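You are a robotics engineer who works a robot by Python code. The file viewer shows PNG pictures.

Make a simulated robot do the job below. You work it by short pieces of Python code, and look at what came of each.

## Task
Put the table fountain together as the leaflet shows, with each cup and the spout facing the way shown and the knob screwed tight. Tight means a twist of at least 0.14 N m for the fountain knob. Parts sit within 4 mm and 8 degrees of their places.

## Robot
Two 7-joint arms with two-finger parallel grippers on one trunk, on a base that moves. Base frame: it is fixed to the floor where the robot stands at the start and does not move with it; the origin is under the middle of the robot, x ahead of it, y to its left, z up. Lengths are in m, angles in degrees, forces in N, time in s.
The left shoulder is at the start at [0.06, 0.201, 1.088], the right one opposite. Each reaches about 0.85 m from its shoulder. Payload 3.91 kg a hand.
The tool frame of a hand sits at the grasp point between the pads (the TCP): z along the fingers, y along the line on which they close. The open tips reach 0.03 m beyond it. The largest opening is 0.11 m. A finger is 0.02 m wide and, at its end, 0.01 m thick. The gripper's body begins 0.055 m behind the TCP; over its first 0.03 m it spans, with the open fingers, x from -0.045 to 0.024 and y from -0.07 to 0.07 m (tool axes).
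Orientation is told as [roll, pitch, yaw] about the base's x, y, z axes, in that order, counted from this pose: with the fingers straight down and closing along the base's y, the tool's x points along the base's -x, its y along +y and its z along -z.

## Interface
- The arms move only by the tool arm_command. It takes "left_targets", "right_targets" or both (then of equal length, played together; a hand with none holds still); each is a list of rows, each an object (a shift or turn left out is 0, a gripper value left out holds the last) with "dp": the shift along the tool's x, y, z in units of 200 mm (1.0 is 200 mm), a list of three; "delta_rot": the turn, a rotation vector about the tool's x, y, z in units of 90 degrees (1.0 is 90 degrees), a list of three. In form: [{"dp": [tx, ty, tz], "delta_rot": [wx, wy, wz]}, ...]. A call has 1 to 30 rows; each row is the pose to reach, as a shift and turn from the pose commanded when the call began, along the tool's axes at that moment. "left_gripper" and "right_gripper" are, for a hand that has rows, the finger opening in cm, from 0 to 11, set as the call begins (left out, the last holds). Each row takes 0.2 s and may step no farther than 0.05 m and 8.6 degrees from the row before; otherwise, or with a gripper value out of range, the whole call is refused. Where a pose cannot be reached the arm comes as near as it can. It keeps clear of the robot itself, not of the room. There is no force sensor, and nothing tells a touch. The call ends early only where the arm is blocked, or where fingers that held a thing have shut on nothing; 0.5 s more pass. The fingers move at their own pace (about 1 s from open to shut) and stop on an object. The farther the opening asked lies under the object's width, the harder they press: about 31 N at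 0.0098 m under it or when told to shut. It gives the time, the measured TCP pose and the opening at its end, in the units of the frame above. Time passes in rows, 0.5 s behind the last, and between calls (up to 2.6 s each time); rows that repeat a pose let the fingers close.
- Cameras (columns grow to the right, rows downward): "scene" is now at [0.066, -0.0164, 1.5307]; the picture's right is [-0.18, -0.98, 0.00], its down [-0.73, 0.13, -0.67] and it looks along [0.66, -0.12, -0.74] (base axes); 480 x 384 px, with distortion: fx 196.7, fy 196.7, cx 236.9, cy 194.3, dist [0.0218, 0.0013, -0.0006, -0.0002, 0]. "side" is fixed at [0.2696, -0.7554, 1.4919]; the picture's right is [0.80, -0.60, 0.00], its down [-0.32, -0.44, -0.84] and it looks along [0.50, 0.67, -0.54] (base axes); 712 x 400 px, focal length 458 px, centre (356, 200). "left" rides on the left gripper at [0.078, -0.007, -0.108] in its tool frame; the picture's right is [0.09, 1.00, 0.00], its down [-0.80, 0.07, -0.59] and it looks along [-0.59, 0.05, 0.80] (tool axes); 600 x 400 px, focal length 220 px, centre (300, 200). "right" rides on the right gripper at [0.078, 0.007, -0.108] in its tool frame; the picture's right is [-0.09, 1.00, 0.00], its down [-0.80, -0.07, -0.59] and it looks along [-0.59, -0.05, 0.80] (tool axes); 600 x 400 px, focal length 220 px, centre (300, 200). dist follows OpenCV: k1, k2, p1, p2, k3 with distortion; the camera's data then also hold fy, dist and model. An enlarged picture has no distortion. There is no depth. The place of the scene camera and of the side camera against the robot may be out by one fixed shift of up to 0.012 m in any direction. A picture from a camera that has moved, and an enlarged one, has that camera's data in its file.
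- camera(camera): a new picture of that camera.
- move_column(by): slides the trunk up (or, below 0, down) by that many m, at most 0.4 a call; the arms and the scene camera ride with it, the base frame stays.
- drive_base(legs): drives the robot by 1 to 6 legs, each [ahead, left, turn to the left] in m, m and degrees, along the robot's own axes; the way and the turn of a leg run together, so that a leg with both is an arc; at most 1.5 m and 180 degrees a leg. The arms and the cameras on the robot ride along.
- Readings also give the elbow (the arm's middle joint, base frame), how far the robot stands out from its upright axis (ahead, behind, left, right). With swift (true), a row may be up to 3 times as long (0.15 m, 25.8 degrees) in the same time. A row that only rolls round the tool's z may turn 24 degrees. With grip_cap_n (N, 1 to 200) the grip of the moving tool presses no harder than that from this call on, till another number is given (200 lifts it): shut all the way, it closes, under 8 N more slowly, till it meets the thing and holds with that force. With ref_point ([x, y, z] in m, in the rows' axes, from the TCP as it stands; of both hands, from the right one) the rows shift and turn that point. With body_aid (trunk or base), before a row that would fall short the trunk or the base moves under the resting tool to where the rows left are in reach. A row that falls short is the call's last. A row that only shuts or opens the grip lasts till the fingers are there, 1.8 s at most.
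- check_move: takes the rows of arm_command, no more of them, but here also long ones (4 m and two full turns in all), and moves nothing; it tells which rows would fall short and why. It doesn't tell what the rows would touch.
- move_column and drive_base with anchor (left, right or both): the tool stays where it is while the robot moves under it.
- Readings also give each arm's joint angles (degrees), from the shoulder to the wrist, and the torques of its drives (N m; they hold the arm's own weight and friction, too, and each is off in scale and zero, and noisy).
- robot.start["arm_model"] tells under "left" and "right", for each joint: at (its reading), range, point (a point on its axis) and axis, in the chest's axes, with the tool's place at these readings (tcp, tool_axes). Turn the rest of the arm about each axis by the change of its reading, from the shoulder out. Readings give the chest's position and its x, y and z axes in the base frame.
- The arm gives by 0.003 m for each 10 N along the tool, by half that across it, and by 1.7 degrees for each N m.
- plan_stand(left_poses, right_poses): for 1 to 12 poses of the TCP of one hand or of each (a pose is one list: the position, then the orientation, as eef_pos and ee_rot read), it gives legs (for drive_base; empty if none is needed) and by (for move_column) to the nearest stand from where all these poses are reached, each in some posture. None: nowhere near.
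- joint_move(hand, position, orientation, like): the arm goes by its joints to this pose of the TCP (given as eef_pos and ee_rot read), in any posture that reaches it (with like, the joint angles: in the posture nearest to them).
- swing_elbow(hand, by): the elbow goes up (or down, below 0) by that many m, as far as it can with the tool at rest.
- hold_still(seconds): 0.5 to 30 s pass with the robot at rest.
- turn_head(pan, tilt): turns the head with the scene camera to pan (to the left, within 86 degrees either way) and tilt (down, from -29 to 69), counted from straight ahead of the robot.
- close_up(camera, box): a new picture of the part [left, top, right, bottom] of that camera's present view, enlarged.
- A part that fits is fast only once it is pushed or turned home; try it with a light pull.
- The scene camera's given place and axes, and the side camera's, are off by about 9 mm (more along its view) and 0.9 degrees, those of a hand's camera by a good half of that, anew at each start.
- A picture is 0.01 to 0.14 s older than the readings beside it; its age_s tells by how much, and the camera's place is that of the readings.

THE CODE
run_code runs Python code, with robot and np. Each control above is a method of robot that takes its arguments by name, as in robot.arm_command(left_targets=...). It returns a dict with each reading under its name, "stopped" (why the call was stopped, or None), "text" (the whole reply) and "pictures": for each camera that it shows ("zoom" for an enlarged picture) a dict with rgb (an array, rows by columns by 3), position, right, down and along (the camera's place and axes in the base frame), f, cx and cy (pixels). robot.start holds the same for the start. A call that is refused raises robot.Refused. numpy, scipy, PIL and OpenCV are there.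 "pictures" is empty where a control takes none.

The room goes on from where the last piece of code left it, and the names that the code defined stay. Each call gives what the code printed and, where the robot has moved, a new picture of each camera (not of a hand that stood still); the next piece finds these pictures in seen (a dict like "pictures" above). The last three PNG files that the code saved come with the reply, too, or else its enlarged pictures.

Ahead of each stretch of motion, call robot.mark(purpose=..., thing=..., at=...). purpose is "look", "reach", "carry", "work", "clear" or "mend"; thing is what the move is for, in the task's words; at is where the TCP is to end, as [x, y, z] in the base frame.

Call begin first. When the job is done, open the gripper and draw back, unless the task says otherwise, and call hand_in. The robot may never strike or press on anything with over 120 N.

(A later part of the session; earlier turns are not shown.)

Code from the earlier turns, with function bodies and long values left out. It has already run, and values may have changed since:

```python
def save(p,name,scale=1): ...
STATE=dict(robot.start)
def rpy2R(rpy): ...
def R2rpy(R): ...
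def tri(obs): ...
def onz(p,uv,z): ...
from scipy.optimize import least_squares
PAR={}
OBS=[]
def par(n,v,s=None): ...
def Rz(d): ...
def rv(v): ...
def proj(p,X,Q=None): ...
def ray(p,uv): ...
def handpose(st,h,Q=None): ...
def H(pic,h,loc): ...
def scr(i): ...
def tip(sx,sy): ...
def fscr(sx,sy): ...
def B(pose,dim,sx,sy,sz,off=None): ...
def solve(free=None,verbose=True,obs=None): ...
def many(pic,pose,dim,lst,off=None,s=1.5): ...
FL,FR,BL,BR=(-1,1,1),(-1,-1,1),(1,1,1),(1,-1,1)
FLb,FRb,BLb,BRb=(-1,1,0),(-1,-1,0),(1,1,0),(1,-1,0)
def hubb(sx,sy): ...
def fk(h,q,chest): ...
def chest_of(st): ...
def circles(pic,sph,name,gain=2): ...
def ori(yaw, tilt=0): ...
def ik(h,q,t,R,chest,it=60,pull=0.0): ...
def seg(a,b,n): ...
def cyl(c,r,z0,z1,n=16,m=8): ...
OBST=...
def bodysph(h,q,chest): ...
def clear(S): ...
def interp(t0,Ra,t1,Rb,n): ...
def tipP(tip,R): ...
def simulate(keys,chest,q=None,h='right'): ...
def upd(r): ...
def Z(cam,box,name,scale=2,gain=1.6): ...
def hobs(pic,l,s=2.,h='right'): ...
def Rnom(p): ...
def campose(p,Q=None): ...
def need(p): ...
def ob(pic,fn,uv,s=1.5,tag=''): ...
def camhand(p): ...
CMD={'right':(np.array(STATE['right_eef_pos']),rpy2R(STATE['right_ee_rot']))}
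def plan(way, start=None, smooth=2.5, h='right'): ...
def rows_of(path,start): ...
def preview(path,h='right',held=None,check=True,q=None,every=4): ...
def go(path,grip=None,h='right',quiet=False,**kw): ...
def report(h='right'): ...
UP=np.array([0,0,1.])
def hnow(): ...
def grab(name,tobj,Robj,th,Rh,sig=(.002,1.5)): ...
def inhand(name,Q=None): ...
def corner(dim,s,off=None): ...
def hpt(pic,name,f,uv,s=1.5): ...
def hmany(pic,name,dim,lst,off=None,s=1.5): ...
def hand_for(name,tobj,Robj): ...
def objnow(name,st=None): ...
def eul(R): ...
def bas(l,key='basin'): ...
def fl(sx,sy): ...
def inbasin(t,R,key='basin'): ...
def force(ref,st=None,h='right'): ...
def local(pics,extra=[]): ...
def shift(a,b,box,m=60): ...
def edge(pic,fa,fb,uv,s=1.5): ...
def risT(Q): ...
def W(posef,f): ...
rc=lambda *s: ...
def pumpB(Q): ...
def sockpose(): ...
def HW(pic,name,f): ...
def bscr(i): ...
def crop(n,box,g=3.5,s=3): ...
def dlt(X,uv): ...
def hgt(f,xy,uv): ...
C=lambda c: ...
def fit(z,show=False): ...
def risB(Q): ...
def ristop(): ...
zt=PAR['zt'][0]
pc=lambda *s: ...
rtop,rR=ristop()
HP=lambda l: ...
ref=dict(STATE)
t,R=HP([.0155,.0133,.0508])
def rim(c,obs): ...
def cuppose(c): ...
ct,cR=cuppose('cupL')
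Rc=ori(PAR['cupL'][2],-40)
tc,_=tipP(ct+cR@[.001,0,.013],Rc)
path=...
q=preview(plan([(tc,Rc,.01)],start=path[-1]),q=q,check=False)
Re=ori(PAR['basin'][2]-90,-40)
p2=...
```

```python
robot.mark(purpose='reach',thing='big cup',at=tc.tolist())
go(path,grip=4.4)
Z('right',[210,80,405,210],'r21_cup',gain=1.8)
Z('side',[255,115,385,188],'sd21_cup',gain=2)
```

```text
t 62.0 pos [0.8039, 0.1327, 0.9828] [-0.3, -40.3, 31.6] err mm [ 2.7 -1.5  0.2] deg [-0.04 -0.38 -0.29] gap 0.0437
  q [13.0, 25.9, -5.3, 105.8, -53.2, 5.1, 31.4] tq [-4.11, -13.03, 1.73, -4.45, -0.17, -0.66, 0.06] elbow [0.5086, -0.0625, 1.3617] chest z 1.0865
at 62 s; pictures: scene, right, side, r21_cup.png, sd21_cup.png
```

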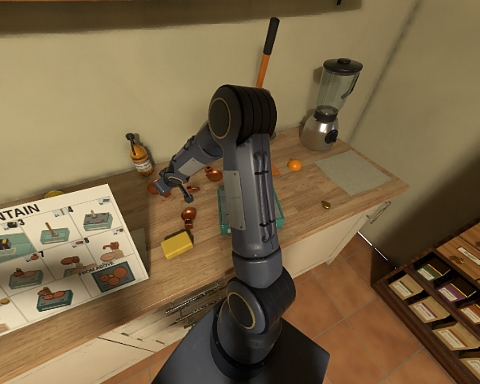

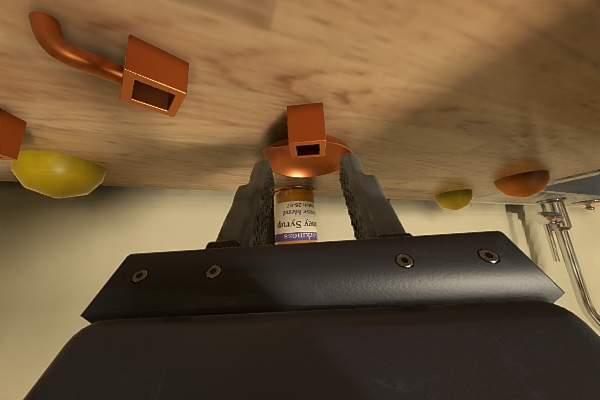

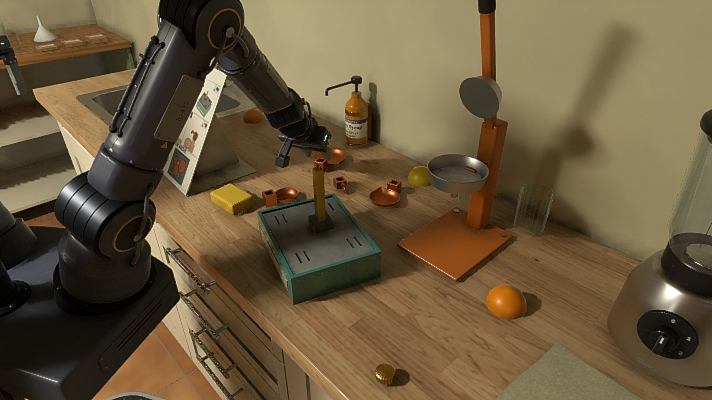

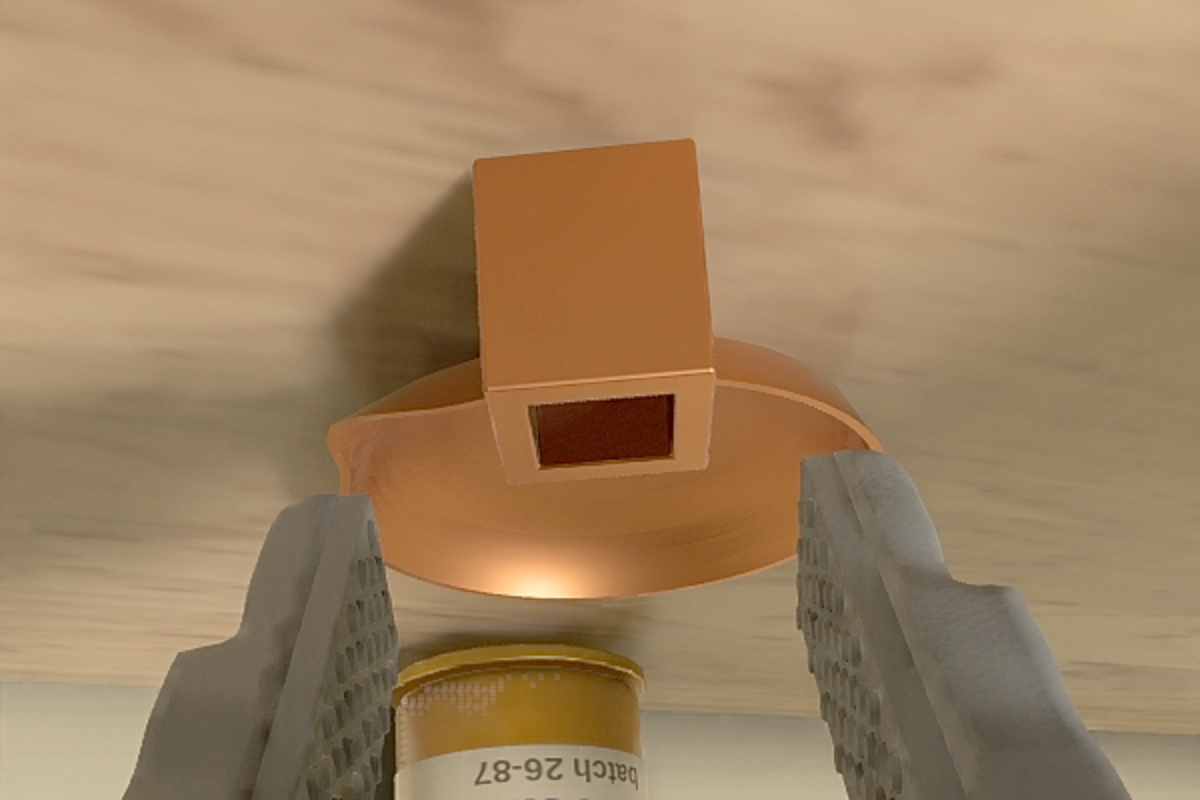

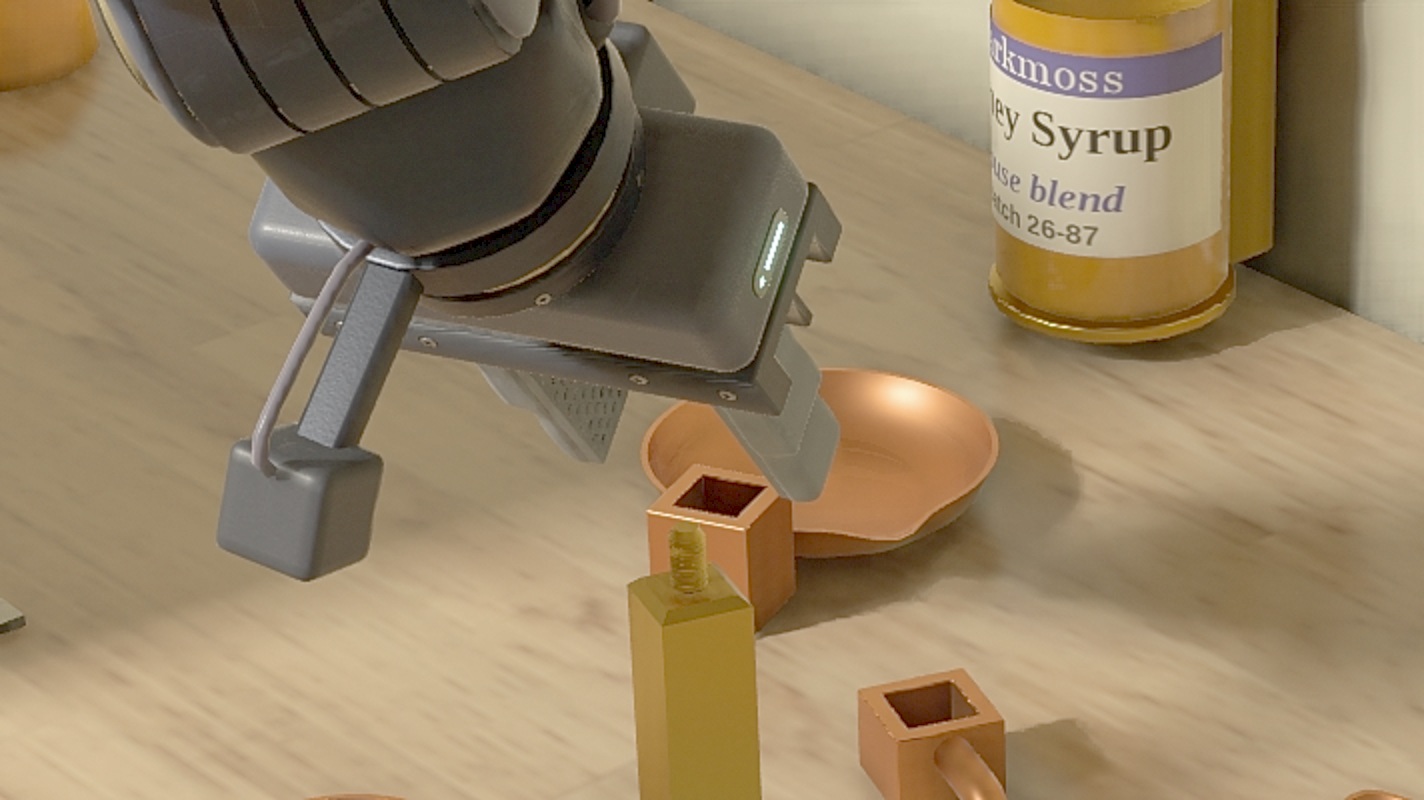

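```python
many('r21_cup','cupL','cupL_d',[(FRb,(473,159)),(FLb,(695,137)),(FR,(483,390)),(FL,(716,370)),(BR,(508,485)),(BL,(708,470))],s=2)
hobs('sd21_cup',[(scr(1),(429,342)),(scr(-1),(639,380)),(scr(-2),(728,396)),(tip(1,1),(603,463))],2)
Z('right',[0,0,240,160],'r21_spout',gain=1.8)
solve(['h_right_62.0','cupL','cupL_d']);CMD['right']=hnow()
ct,cR=cuppose('cupL');Rc=ori(PAR['cupL'][2],-40);tc,_=tipP(ct+cR@[.001,0,.0135],Rc)
go(plan([(tc,Rc,.016)],smooth=2))
go([CMD['right']],grip=0)
Z('right',[210,110,405,240],'r22_cup',gain=1.8)
Z('side',[255,115,385,188],'sd22_cup',gain=2)
```

```text
cupL [ 0.8276  0.1505 31.6204] +- [0.0002 0.0002 0.3166]
cupL_d [0.0127 0.0292] +- [0.0001 0.0002]
rms 0.5886989710984707
  bad sd18_plate [270. 296.] [ 2.5183 -3.346 ]
  bad sd18_plate [649. 348.] [-0.7578  4.029 ]
true hand [0.8036 0.1333 0.9827] [ -0.3611 -40.3455  31.5971] minus cmd mm [ 2.4 -0.8  0.1] [-0.05 -0.44 -0.34]
t 63.4 pos [0.8118, 0.1415, 0.9461] [0.1, -39.7, 31.4] err mm [-0.2  0.6 -1.7] deg [-0.09  0.3  -0.16] gap 0.0437
  q [7.6, 32.5, -13.9, 104.0, -52.8, -0.9, 33.8] tq [-4.45, -13.52, 1.5, -4.64, 0.0, -0.54, 0.04] elbow [0.5282, -0.0262, 1.3496] chest z 1.0864
t 64.6 pos [0.8116, 0.1417, 0.9462] [0.1, -39.6, 31.7] err mm [-0.4  0.8 -1.6] deg [-0.14  0.38  0.14] gap 0.0256
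  q [9.0, 32.3, -12.0, 103.8, -53.3, -0.2, 33.4] tq [-3.47, -12.93, 0.94, -3.75, -0.06, -0.23, 0.02] elbow [0.5303, -0.0347, 1.3485] chest z 1.0865
at 65 s; pictures: scene, right, side, r21_spout.png, r22_cup.png, sd22_cup.png
```

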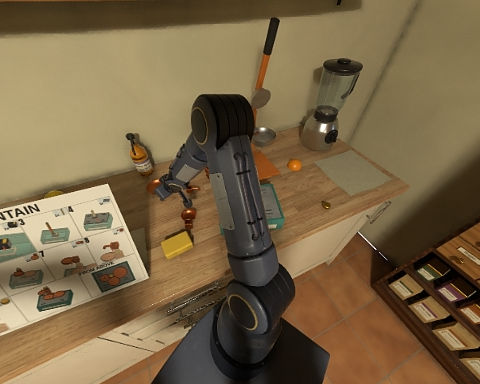

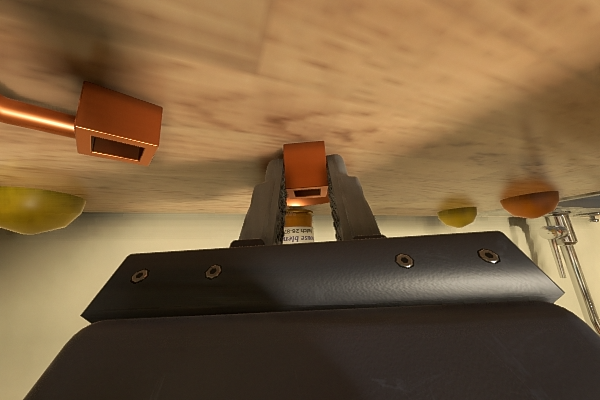

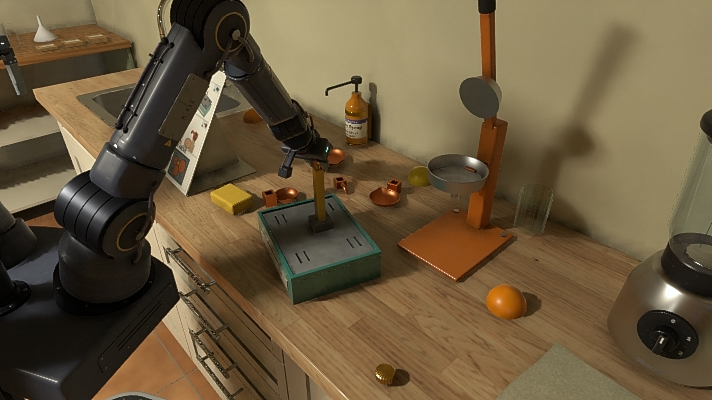

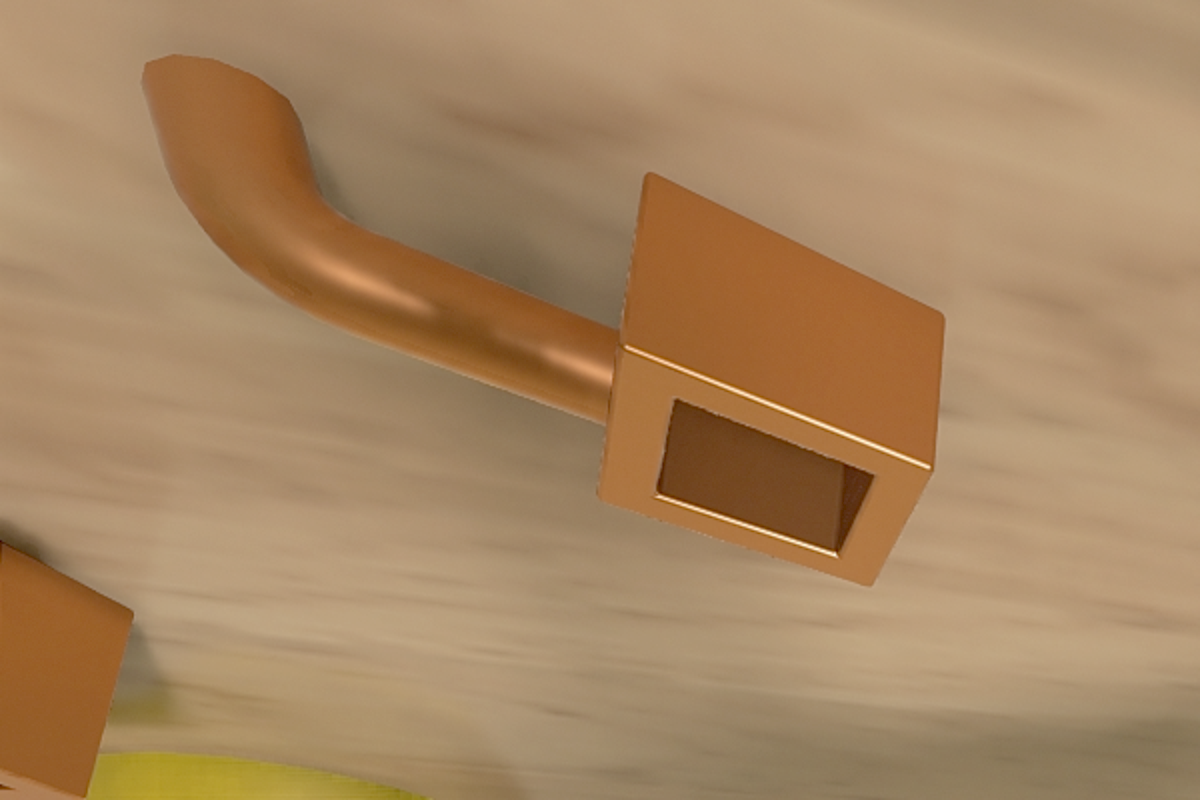

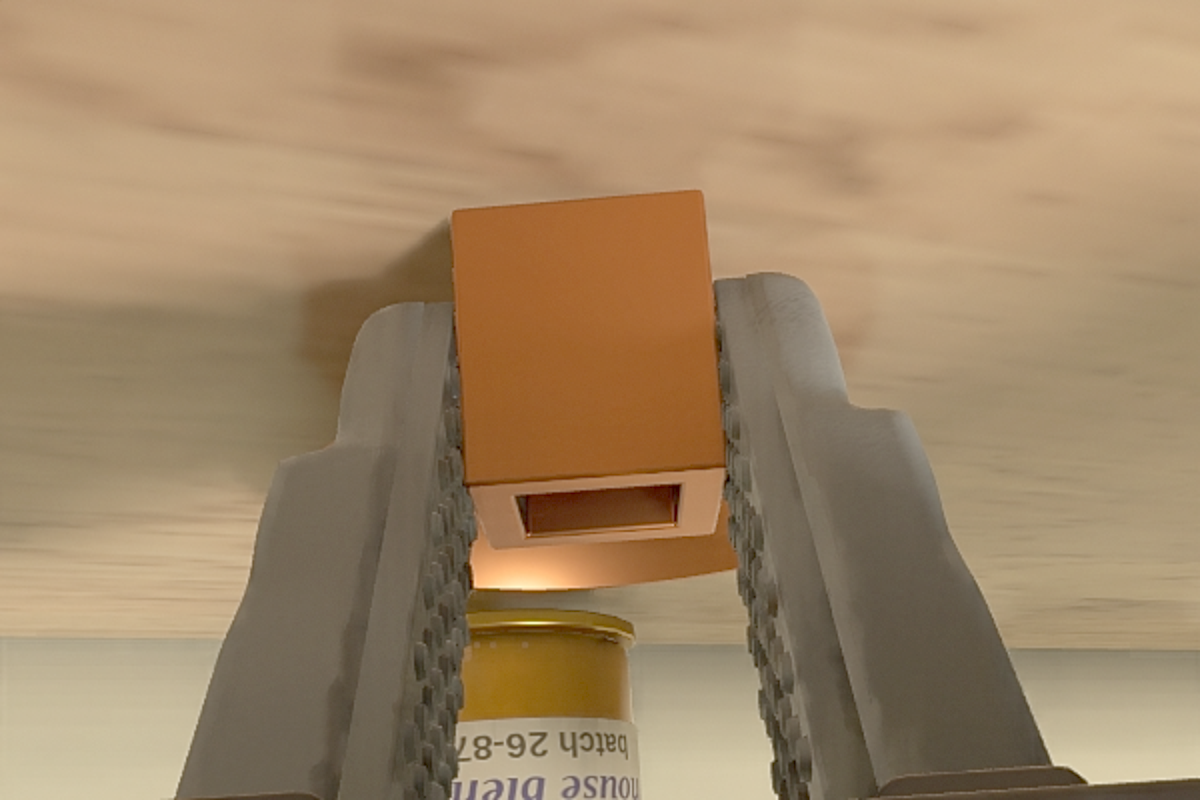

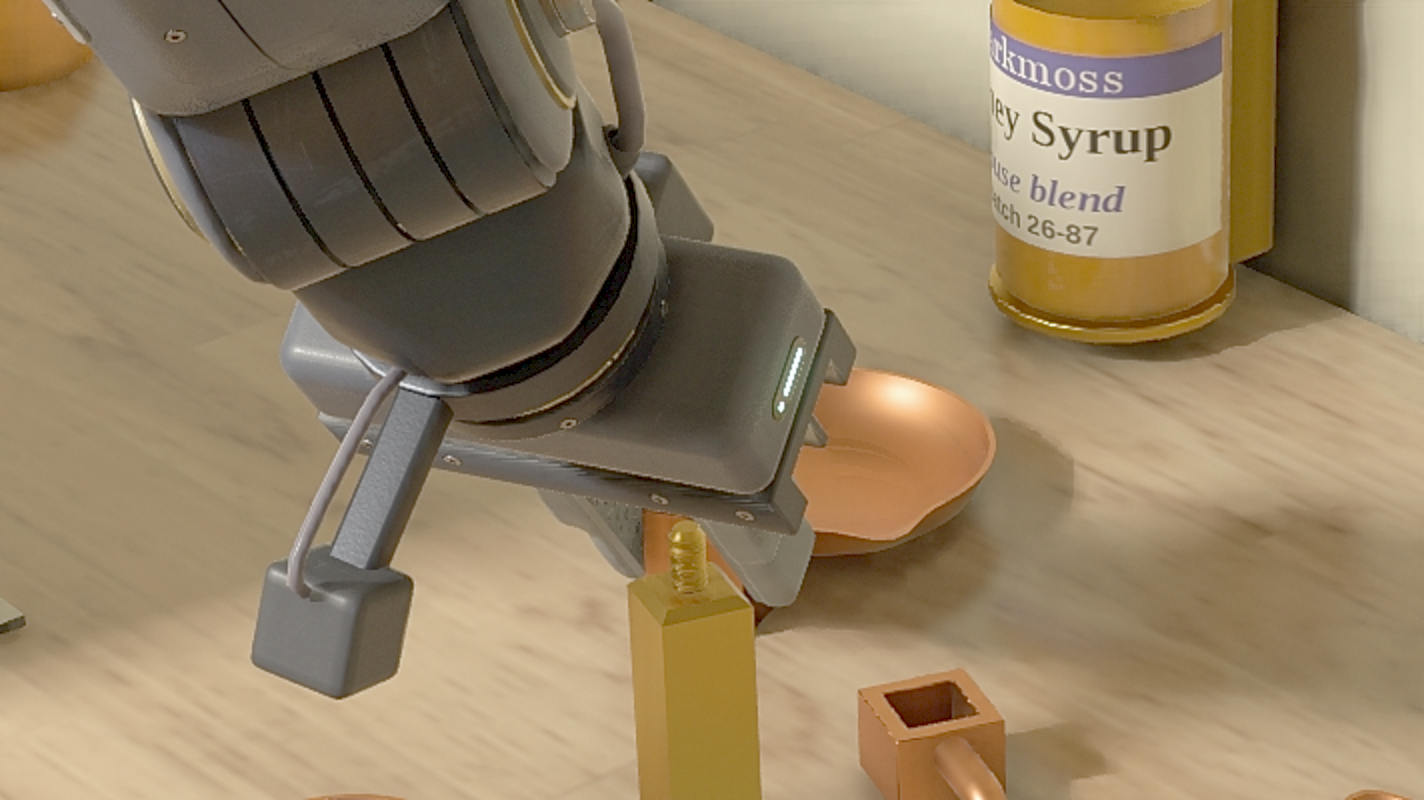

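```python
many('r21_spout','spout','spout_d',[(BRb,(647,171)),(FRb,(946,316)),(BR,(620,346)),(FR,(934,471)),(BL,(597,499)),(FL,(872,587))],s=2.5)
solve(['h_right_62.0','spout','spout_d'])
grab('g_L',ct,cR,np.array(STATE['right_eef_pos']),rpy2R(STATE['right_ee_rot']),sig=(.001,.4))
hmany('r22_cup','g_L','cupL_d',[(FRb,(451,210)),(FLb,(703,189)),(FR,(466,486)),(FL,(726,467)),(BR,(492,550)),(BL,(714,534))],s=2)
local(['r22_cup'],['g_L'])
def newris(name,prev):
    par(name,PAR[prev],[.0004,.0004,.0001,1,1,1.5])
    def f(Q):
        b=Q['basin'];p=Q[name];return np.array([b[0],b[1],Q['zt'][0]])+Rz(b[2])@p[:3],Rz(b[2])@rv(p[3:])
    return f
RIS=newris('risB2','risB')
for c,uv in [((-1,1,1),(628,586)),((-1,-1,1),(663,627)),((1,-1,1),(754,607))]: ob('sd22_cup',W(RIS,rc(*c)),uv,1.5)
solve(['risB2'],obs=OBS[-3:])
def ristop(): t,R=RIS(PAR);return t+R[:,2]*PAR['ris_d'][1],R
rtop,rR=ristop();print(inbasin(rtop,rR))
by=PAR['basin'][2];HL=lambda p,y:hand_for('g_L',p,Rz(y))
path=plan([(*HL(ct+UP*.05,31.6),.025),(*HL([.79,.06,1.10],8),.04,7.5),(*HL([.72,-.07,1.135],-50),.035,7.5),(*HL([*rtop[:2],1.13],by-90),.035,7.5),(*HL(rtop+UP*.009,by-90),.01)])
gt,gR=inhand('g_L');held=np.array([[*(gt+gR@[.057+.044*np.cos(a),.044*np.sin(a),.008]),.008] for a in np.linspace(0,6.28,20)])
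preview(path,held=held,every=5)
robot.mark(purpose='carry',thing='big cup',at=HL(np.r_[rtop[:2],zt+.074],by-90)[0].tolist())
go(path)
Z('right',[210,80,405,210],'r23_cup',gain=1.8)
Z('side',[255,95,425,205],'sd23_cup',gain=2)
```

```text
spout [   0.8207    0.0547 -104.1163] +- [0.0002 0.0002 0.3117]
spout_d [0.0127 0.0191] +- [0.0001 0.0002]
rms 0.5926747572294558
  bad sd18_plate [270. 296.] [ 2.5183 -3.346 ]
  bad sd18_plate [649. 348.] [-0.7578  4.029 ]
g_L [ 0.0093 -0.      0.0393  0.0243  0.0429  0.2374] +- [0.0003 0.0001 0.0005 0.3179 0.3066 0.2367]
rms 0.6325863432556351
risB2 [ 0.0162  0.013   0.0244 -0.2312  0.1334  0.5542] +- [0.0004 0.0004 0.0001 0.1795 0.1548 0.8819]
rms 0.19002612045595393
(array([0.0166, 0.0136, 0.1819]), array([-0.2306,  0.1345,  0.5539]))
0 [0.812 0.141 0.953] [ 10  31 -11 104 -53   1  33] e0.000
5 [0.787 0.089 1.084] [ 13  11   0 106 -49  25  37] e0.000
10 [0.745 0.01  1.151] [  7   0   1 107 -60  53  71] e0.000
15 [ 0.706 -0.058  1.17 ] [  7   0   1 104 -61  78  97] e0.000
20 [ 0.667 -0.095  1.167] [  9   4  -1  97 -55  96 121] e0.000
25 [ 0.653 -0.109  1.14 ] [ 11   6  -4  98 -50  97 131] e0.000
26 [ 0.653 -0.109  1.138] [ 11   7  -4  98 -50  97 131] e0.000
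27 rows; clearances {'bottle': (0.045, 0), 'cupS': (0.03, 0), 'basin': (0.074, 0), 'riser': (0.008, 25), 'press': (0.085, 16)}
every row is in reach
t 70.3 pos [0.6535, -0.1079, 1.1369] [-0.7, -39.8, -100.7] err mm [ 0.7  0.8 -1.4] deg [-0.06  0.5   0.36] gap 0.0256
  q [9.9, 6.8, -5.4, 98.4, -50.2, 96.7, 131.0] tq [-2.3, -8.54, 1.63, -5.25, -0.68, 0.48, 0.02] elbow [0.4157, -0.1132, 1.3993] chest z 1.0864
at 70 s; pictures: scene, right, side, r23_cup.png, sd23_cup.png
```

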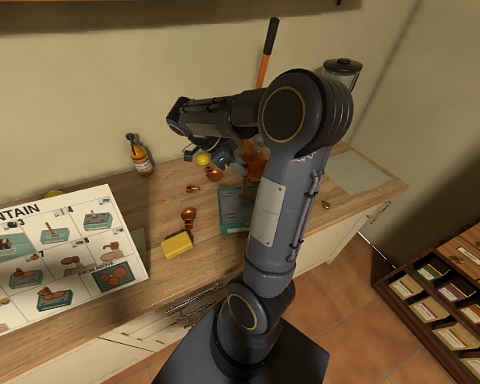

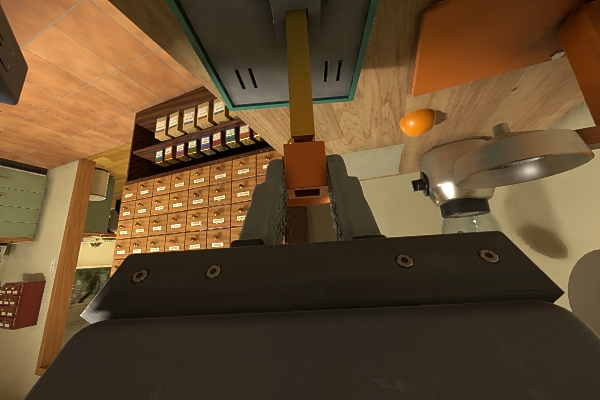

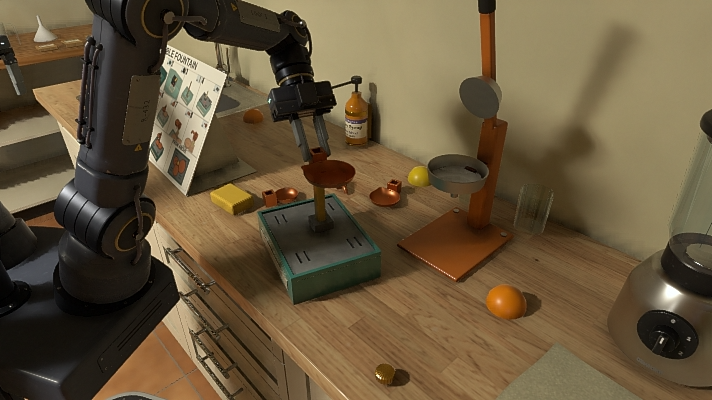

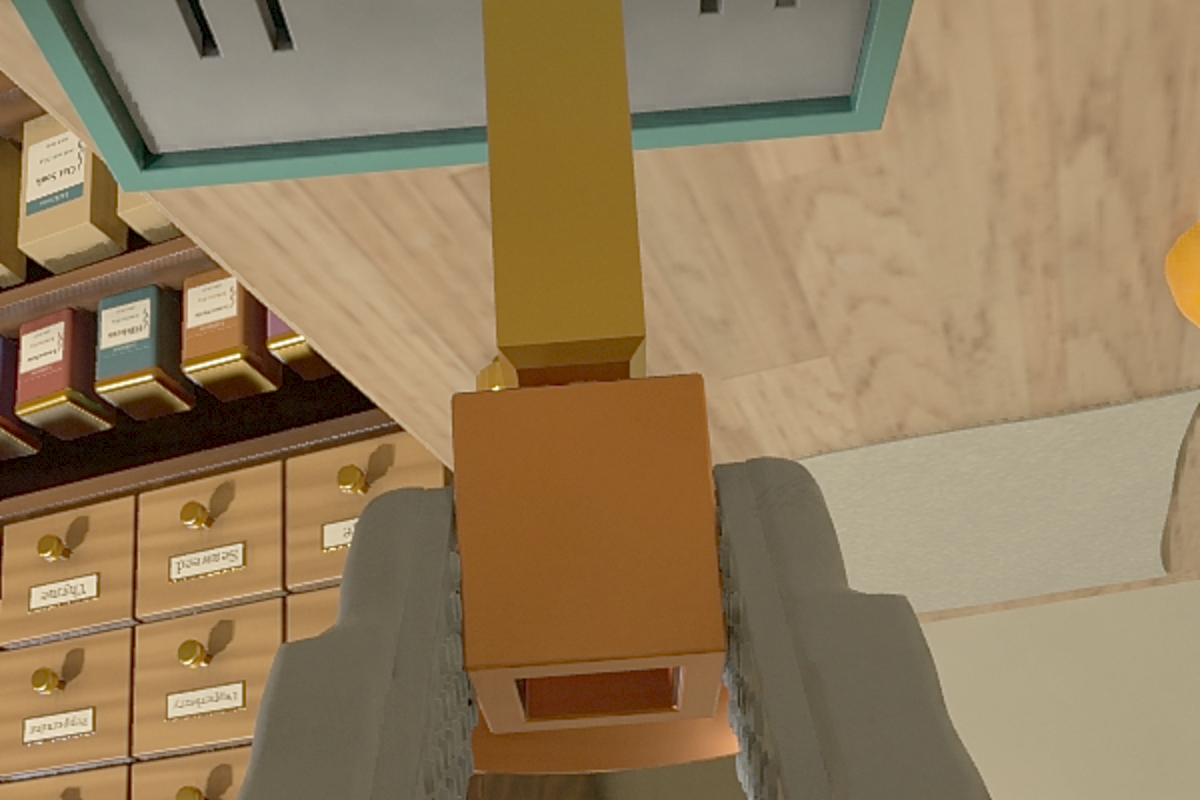

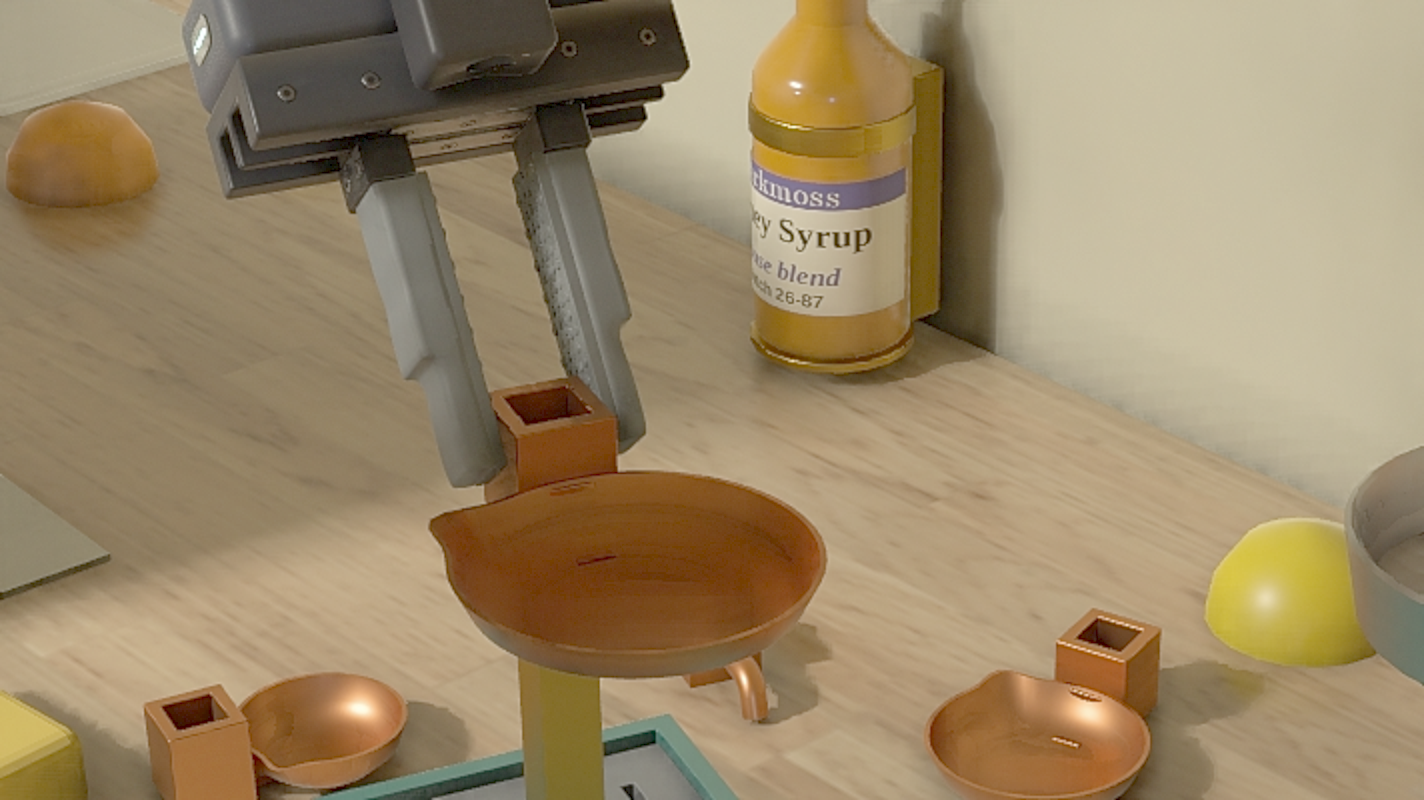

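```python
hmany('r23_cup','g_L','cupL_d',[(FRb,(451,394)),(FLb,(703,373)),(FR,(466,670)),(FL,(726,651))],s=2)
for c,uv in [((-1,1,1),(497,348)),((1,1,1),(645,336))]: ob('r23_cup',W(RIS,rc(*c)),uv,1.5)
many('r23_cup','basin','basin_d',[(FR,(124,192)),(BR,(882,129))],s=2)
hmany('sd23_cup','g_L','cupL_d',[(FR,(489,393)),(FL,(576,376)),(BL,(616,416)),(BR,(518,437))],s=2)
hobs('sd23_cup',[(bscr(-2),(286,93)),(bscr(-1),(370,80)),(bscr(1),(569,49)),(bscr(2),(647,37))],1.2)
local(['r22_cup','r23_cup','sd23_cup'][::-1],['g_L']);hnow();print('cup',*inbasin(*objnow('g_L')),'riser',*inbasin(*ristop()))
Z('scene',[205,135,285,199],'sc23_cup',scale=2.5,gain=2.2)
```

```text
g_L [ 0.0089 -0.      0.0401  0.0408  0.2477  0.2141] +- [0.0002 0.0001 0.0003 0.269  0.2981 0.2133]
rms 1.0433056069352835
  bad sd23_cup [489. 393.] [-10.1776  -0.1452]
true hand [ 0.6536 -0.1074  1.1377] [  -0.6696  -39.8574 -100.7391] minus cmd mm [ 0.8  1.3 -0.6] [-0.12  0.49  0.34]
cup [0.0169 0.0142 0.19  ] [ -0.4856  -0.0144 -89.6513] riser [0.0166 0.0136 0.1819] [-0.2306  0.1345  0.5539]
at 70 s; pictures: sc23_cup.png
```

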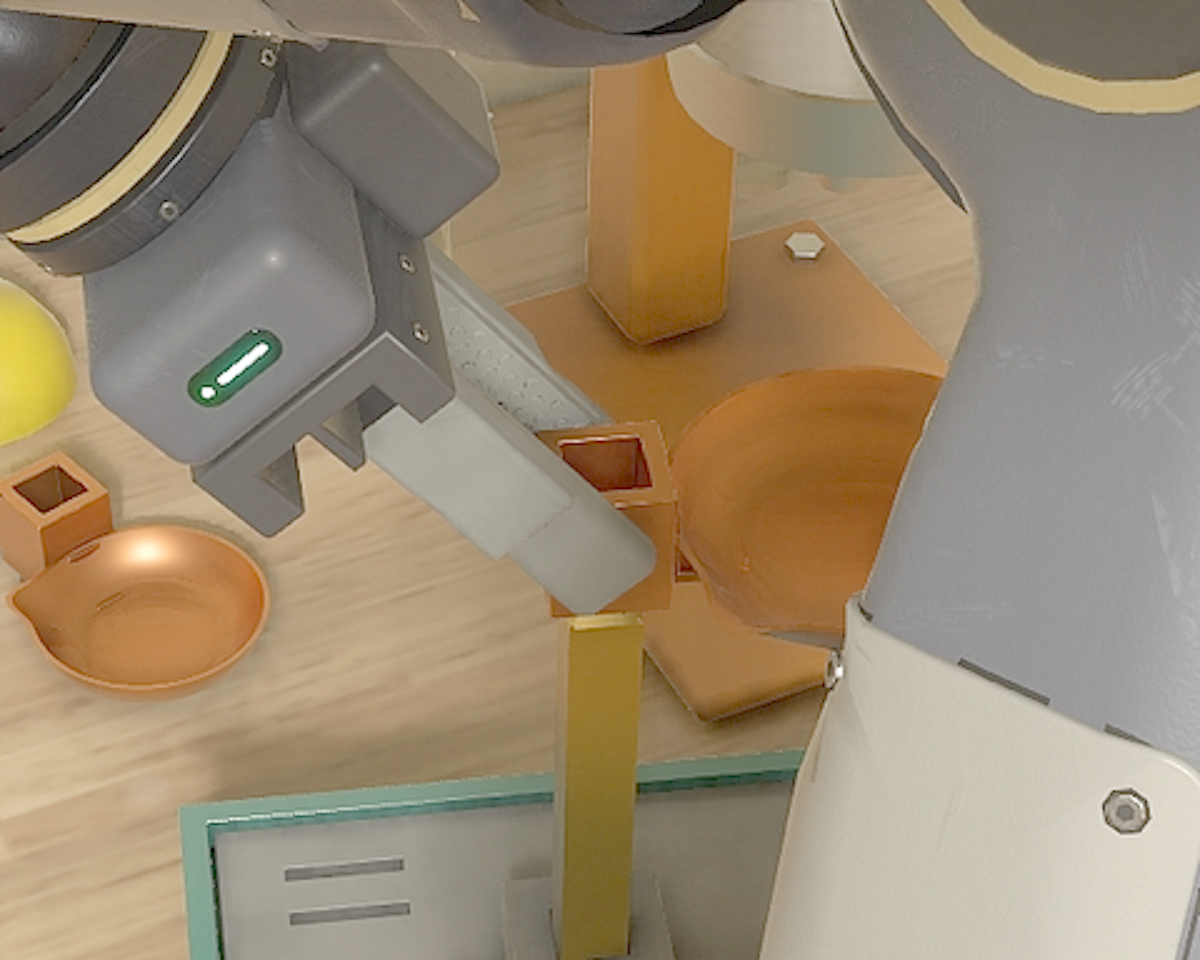

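```python
OBS[:]=[o for o in OBS if (o[0],tuple(o[2].astype(int))) not in [('sd23_cup',(489,393))]]
CMD['right']=hnow()
def onris(name,z,yaw):
    t,R=RIS(PAR);s=(PAR['zt'][0]+z-t[2])/R[2,2];return hand_for(name,t+R[:,2]*s,Rz(PAR['basin'][2]+.3+yaw))
go(plan([(*onris('g_L',.178,-90),.005),(*onris('g_L',.16,-90),.01),(*onris('g_L',.084,-90),.018),(*onris('g_L',.0735,-90),.005)],smooth=2))
Z('side',[255,135,425,255],'sd24_cup',gain=2)
Z('right',[210,80,405,240],'r24_cup',gain=1.8)
```

```text
true hand [ 0.6536 -0.1074  1.1377] [  -0.6696  -39.8574 -100.7391] minus cmd mm [ 0.8  1.3 -0.6] [-0.12  0.49  0.34]
t 73.1 pos [0.6545, -0.11, 1.0232] [0.0, -39.6, -101.7] err mm [ 2.  -1.8  1.9] deg [ 0.24 -0.08 -0.48] gap 0.0256
  q [17.1, 16.6, -4.9, 108.1, -52.8, 79.4, 143.2] tq [-2.81, -9.6, 0.92, -3.37, -0.46, 0.47, 0.03] elbow [0.4698, -0.0919, 1.3839] chest z 1.0873
at 73 s; pictures: scene, right, side, sd24_cup.png, r24_cup.png
```

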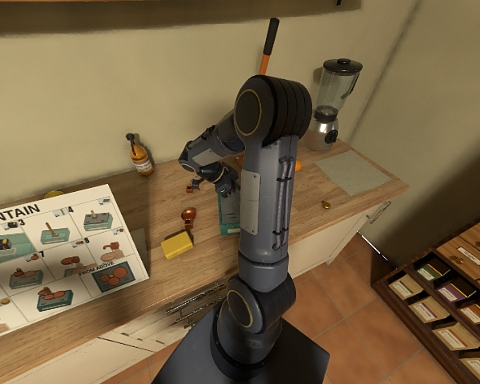

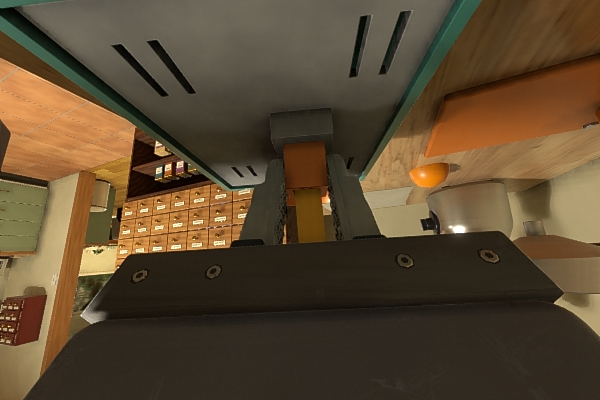

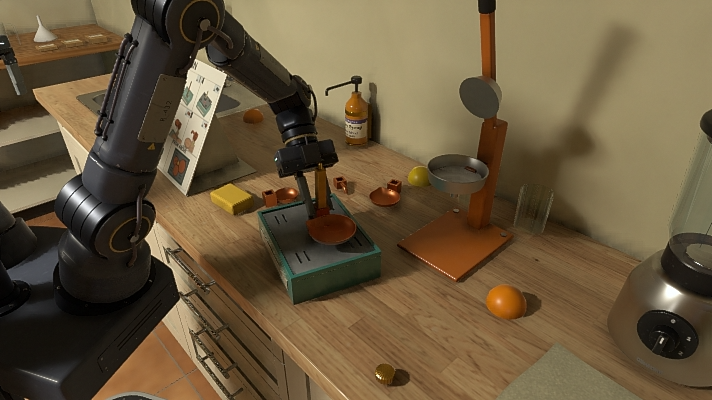

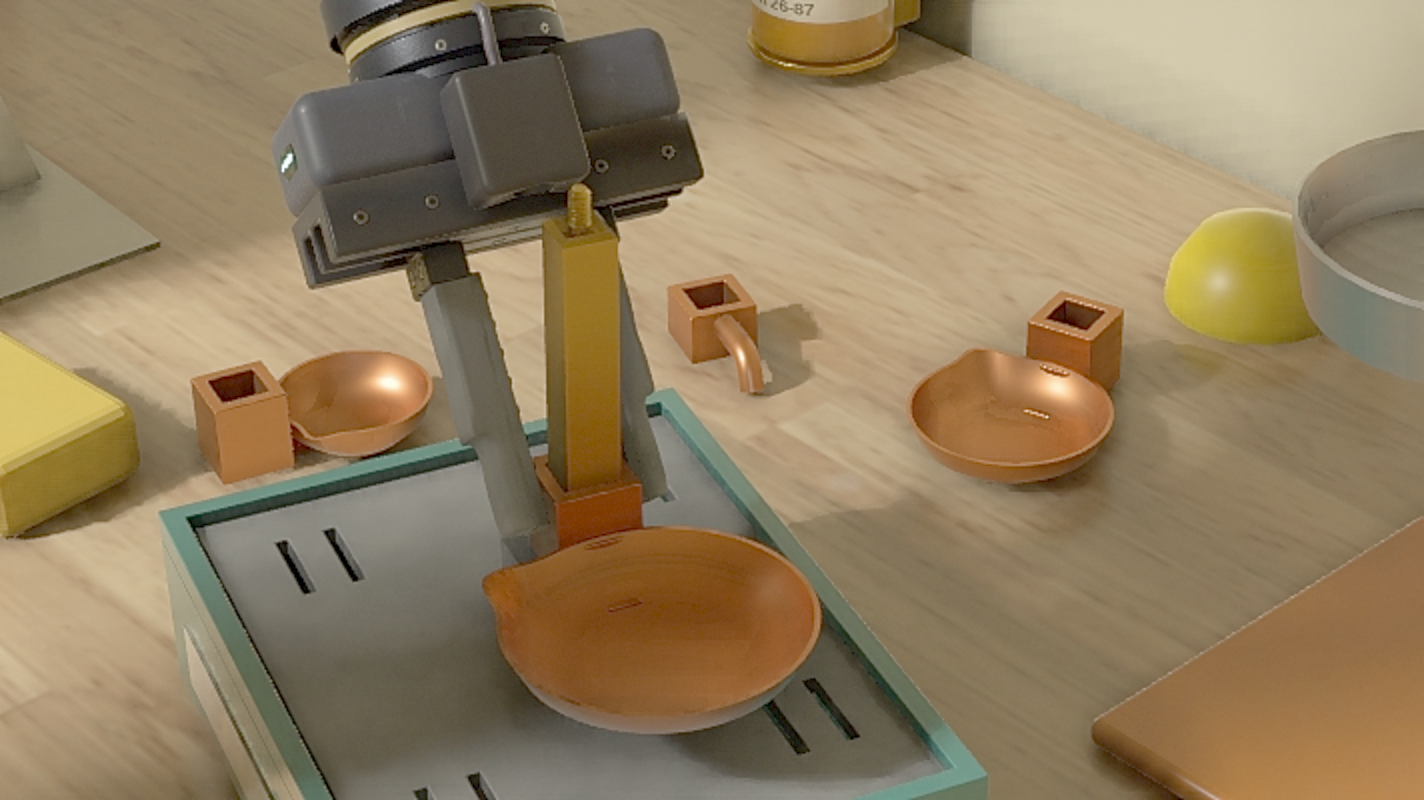

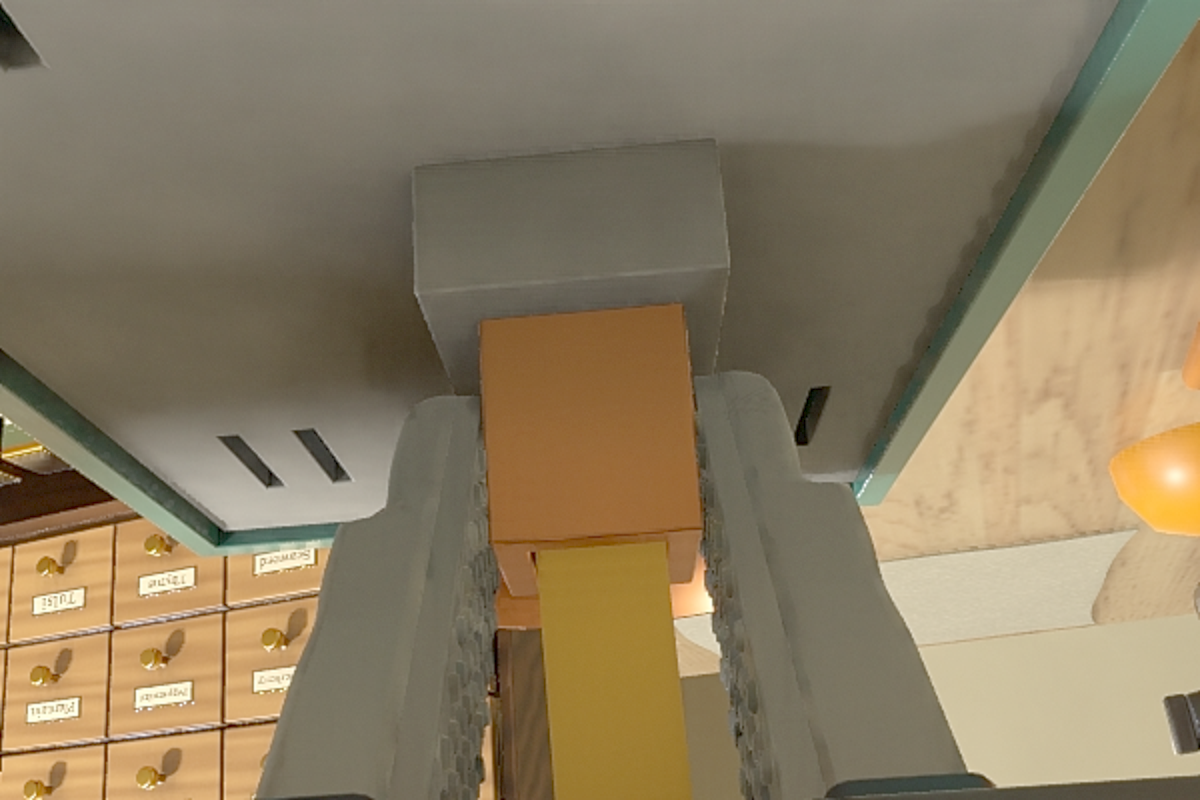

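```python
ref=dict(STATE);t,R=CMD['right'];t=t+[-.0008,.0005,-.0018]
go([(t,R)]);print(force(ref))
robot.mark(purpose='clear',thing='big cup',at=(t-R[:,2]*.045).tolist())
go([(t+UP*.0008,R)],grip=4.4)
ct,cR=cuppose('cupM');Rc=ori(PAR['cupM'][2]+180);tc,_=tipP(ct+UP*.0145,Rc)
path=plan([(t+[.008,.038,.025],R,.02),(*tipP([.72,-.03,1.04],ori(-70,-25)),.035,8),(*tipP([.87,-.04,1.01],ori(10,-3)),.035,8),(tc+UP*.035,Rc,.025,8)])
q=preview(path,every=3)
robot.mark(purpose='reach',thing='middle cup',at=tc.tolist())
go(path)
Z('right',[210,60,405,190],'r25_cup',gain=1.8)
Z('side',[310,95,480,215],'sd25_cup',gain=2)
Z('side',[255,150,385,250],'sd25_ris',gain=2)
```

```text
t 73.5 pos [0.6544, -0.1099, 1.0231] [0.2, -39.8, -101.8] err mm [ 2.7 -2.2  3.6] deg [ 0.01 -0.19 -0.45] gap 0.0256
  q [17.0, 16.7, -4.9, 108.2, -52.9, 79.4, 143.5] tq [-2.65, -7.48, 1.18, -1.7, 0.69, 0.14, 0.06] elbow [0.4681, -0.0904, 1.3822] chest z 1.0874
[ 3.1 -2.1  5.6]
t 74.4 pos [0.6513, -0.1079, 1.0212] [0.0, -40.0, -101.7] err mm [-0.4 -0.2  0.9] deg [-0.15  0.   -0.48] gap 0.0443
  q [17.0, 16.9, -5.0, 108.6, -53.1, 79.1, 143.8] tq [-2.57, -10.91, 1.29, -4.36, -0.43, 0.59, -0.02] elbow [0.4681, -0.0904, 1.3822] chest z 1.0872
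0 [ 0.652 -0.104  1.022] [ 17  17  -5 108 -53  80 144] e0.000
3 [ 0.666 -0.066  1.045] [ 13  17  -2 104 -51  84 141] e0.000
6 [ 0.701 -0.032  1.061] [ 14  15   2 101 -50  77 123] e0.000
9 [ 0.741 -0.022  1.063] [ 19  15   5  97 -46  68  97] e0.000
12 [ 0.783 -0.028  1.055] [ 26  19   7  89 -40  64  65] e0.000
15 [ 0.825 -0.034  1.048] [ 34  25  12  77 -33  66  34] e0.000
18 [ 0.868 -0.041  1.035] [ 39  35  17  60 -29  75   6] e0.000
21 [ 0.904 -0.048  0.995] [ 39  47  18  45 -31  80 -10] e0.000
22 [ 0.907 -0.049  0.991] [ 39  48  18  44 -31  81 -11] e0.000
23 rows; clearances {'riser': (0.029, 0), 'basin': (0.077, 0), 'lemon': (0.097, 22)}
every row is in reach
t 79.4 pos [0.9077, -0.0525, 0.9908] [0.2, -0.3, 21.5] err mm [ 0.9 -3.4  0. ] deg [ 0.3  -0.21 -0.22] gap 0.0443
  q [39.2, 47.7, 17.4, 43.6, -30.5, 80.7, -11.7] tq [-4.63, -20.94, 2.3, -5.05, -0.02, -0.09, 0.05] elbow [0.5995, -0.1085, 1.2456] chest z 1.0879
at 79 s; pictures: scene, right, side, r25_cup.png, sd25_cup.png, sd25_ris.png
```

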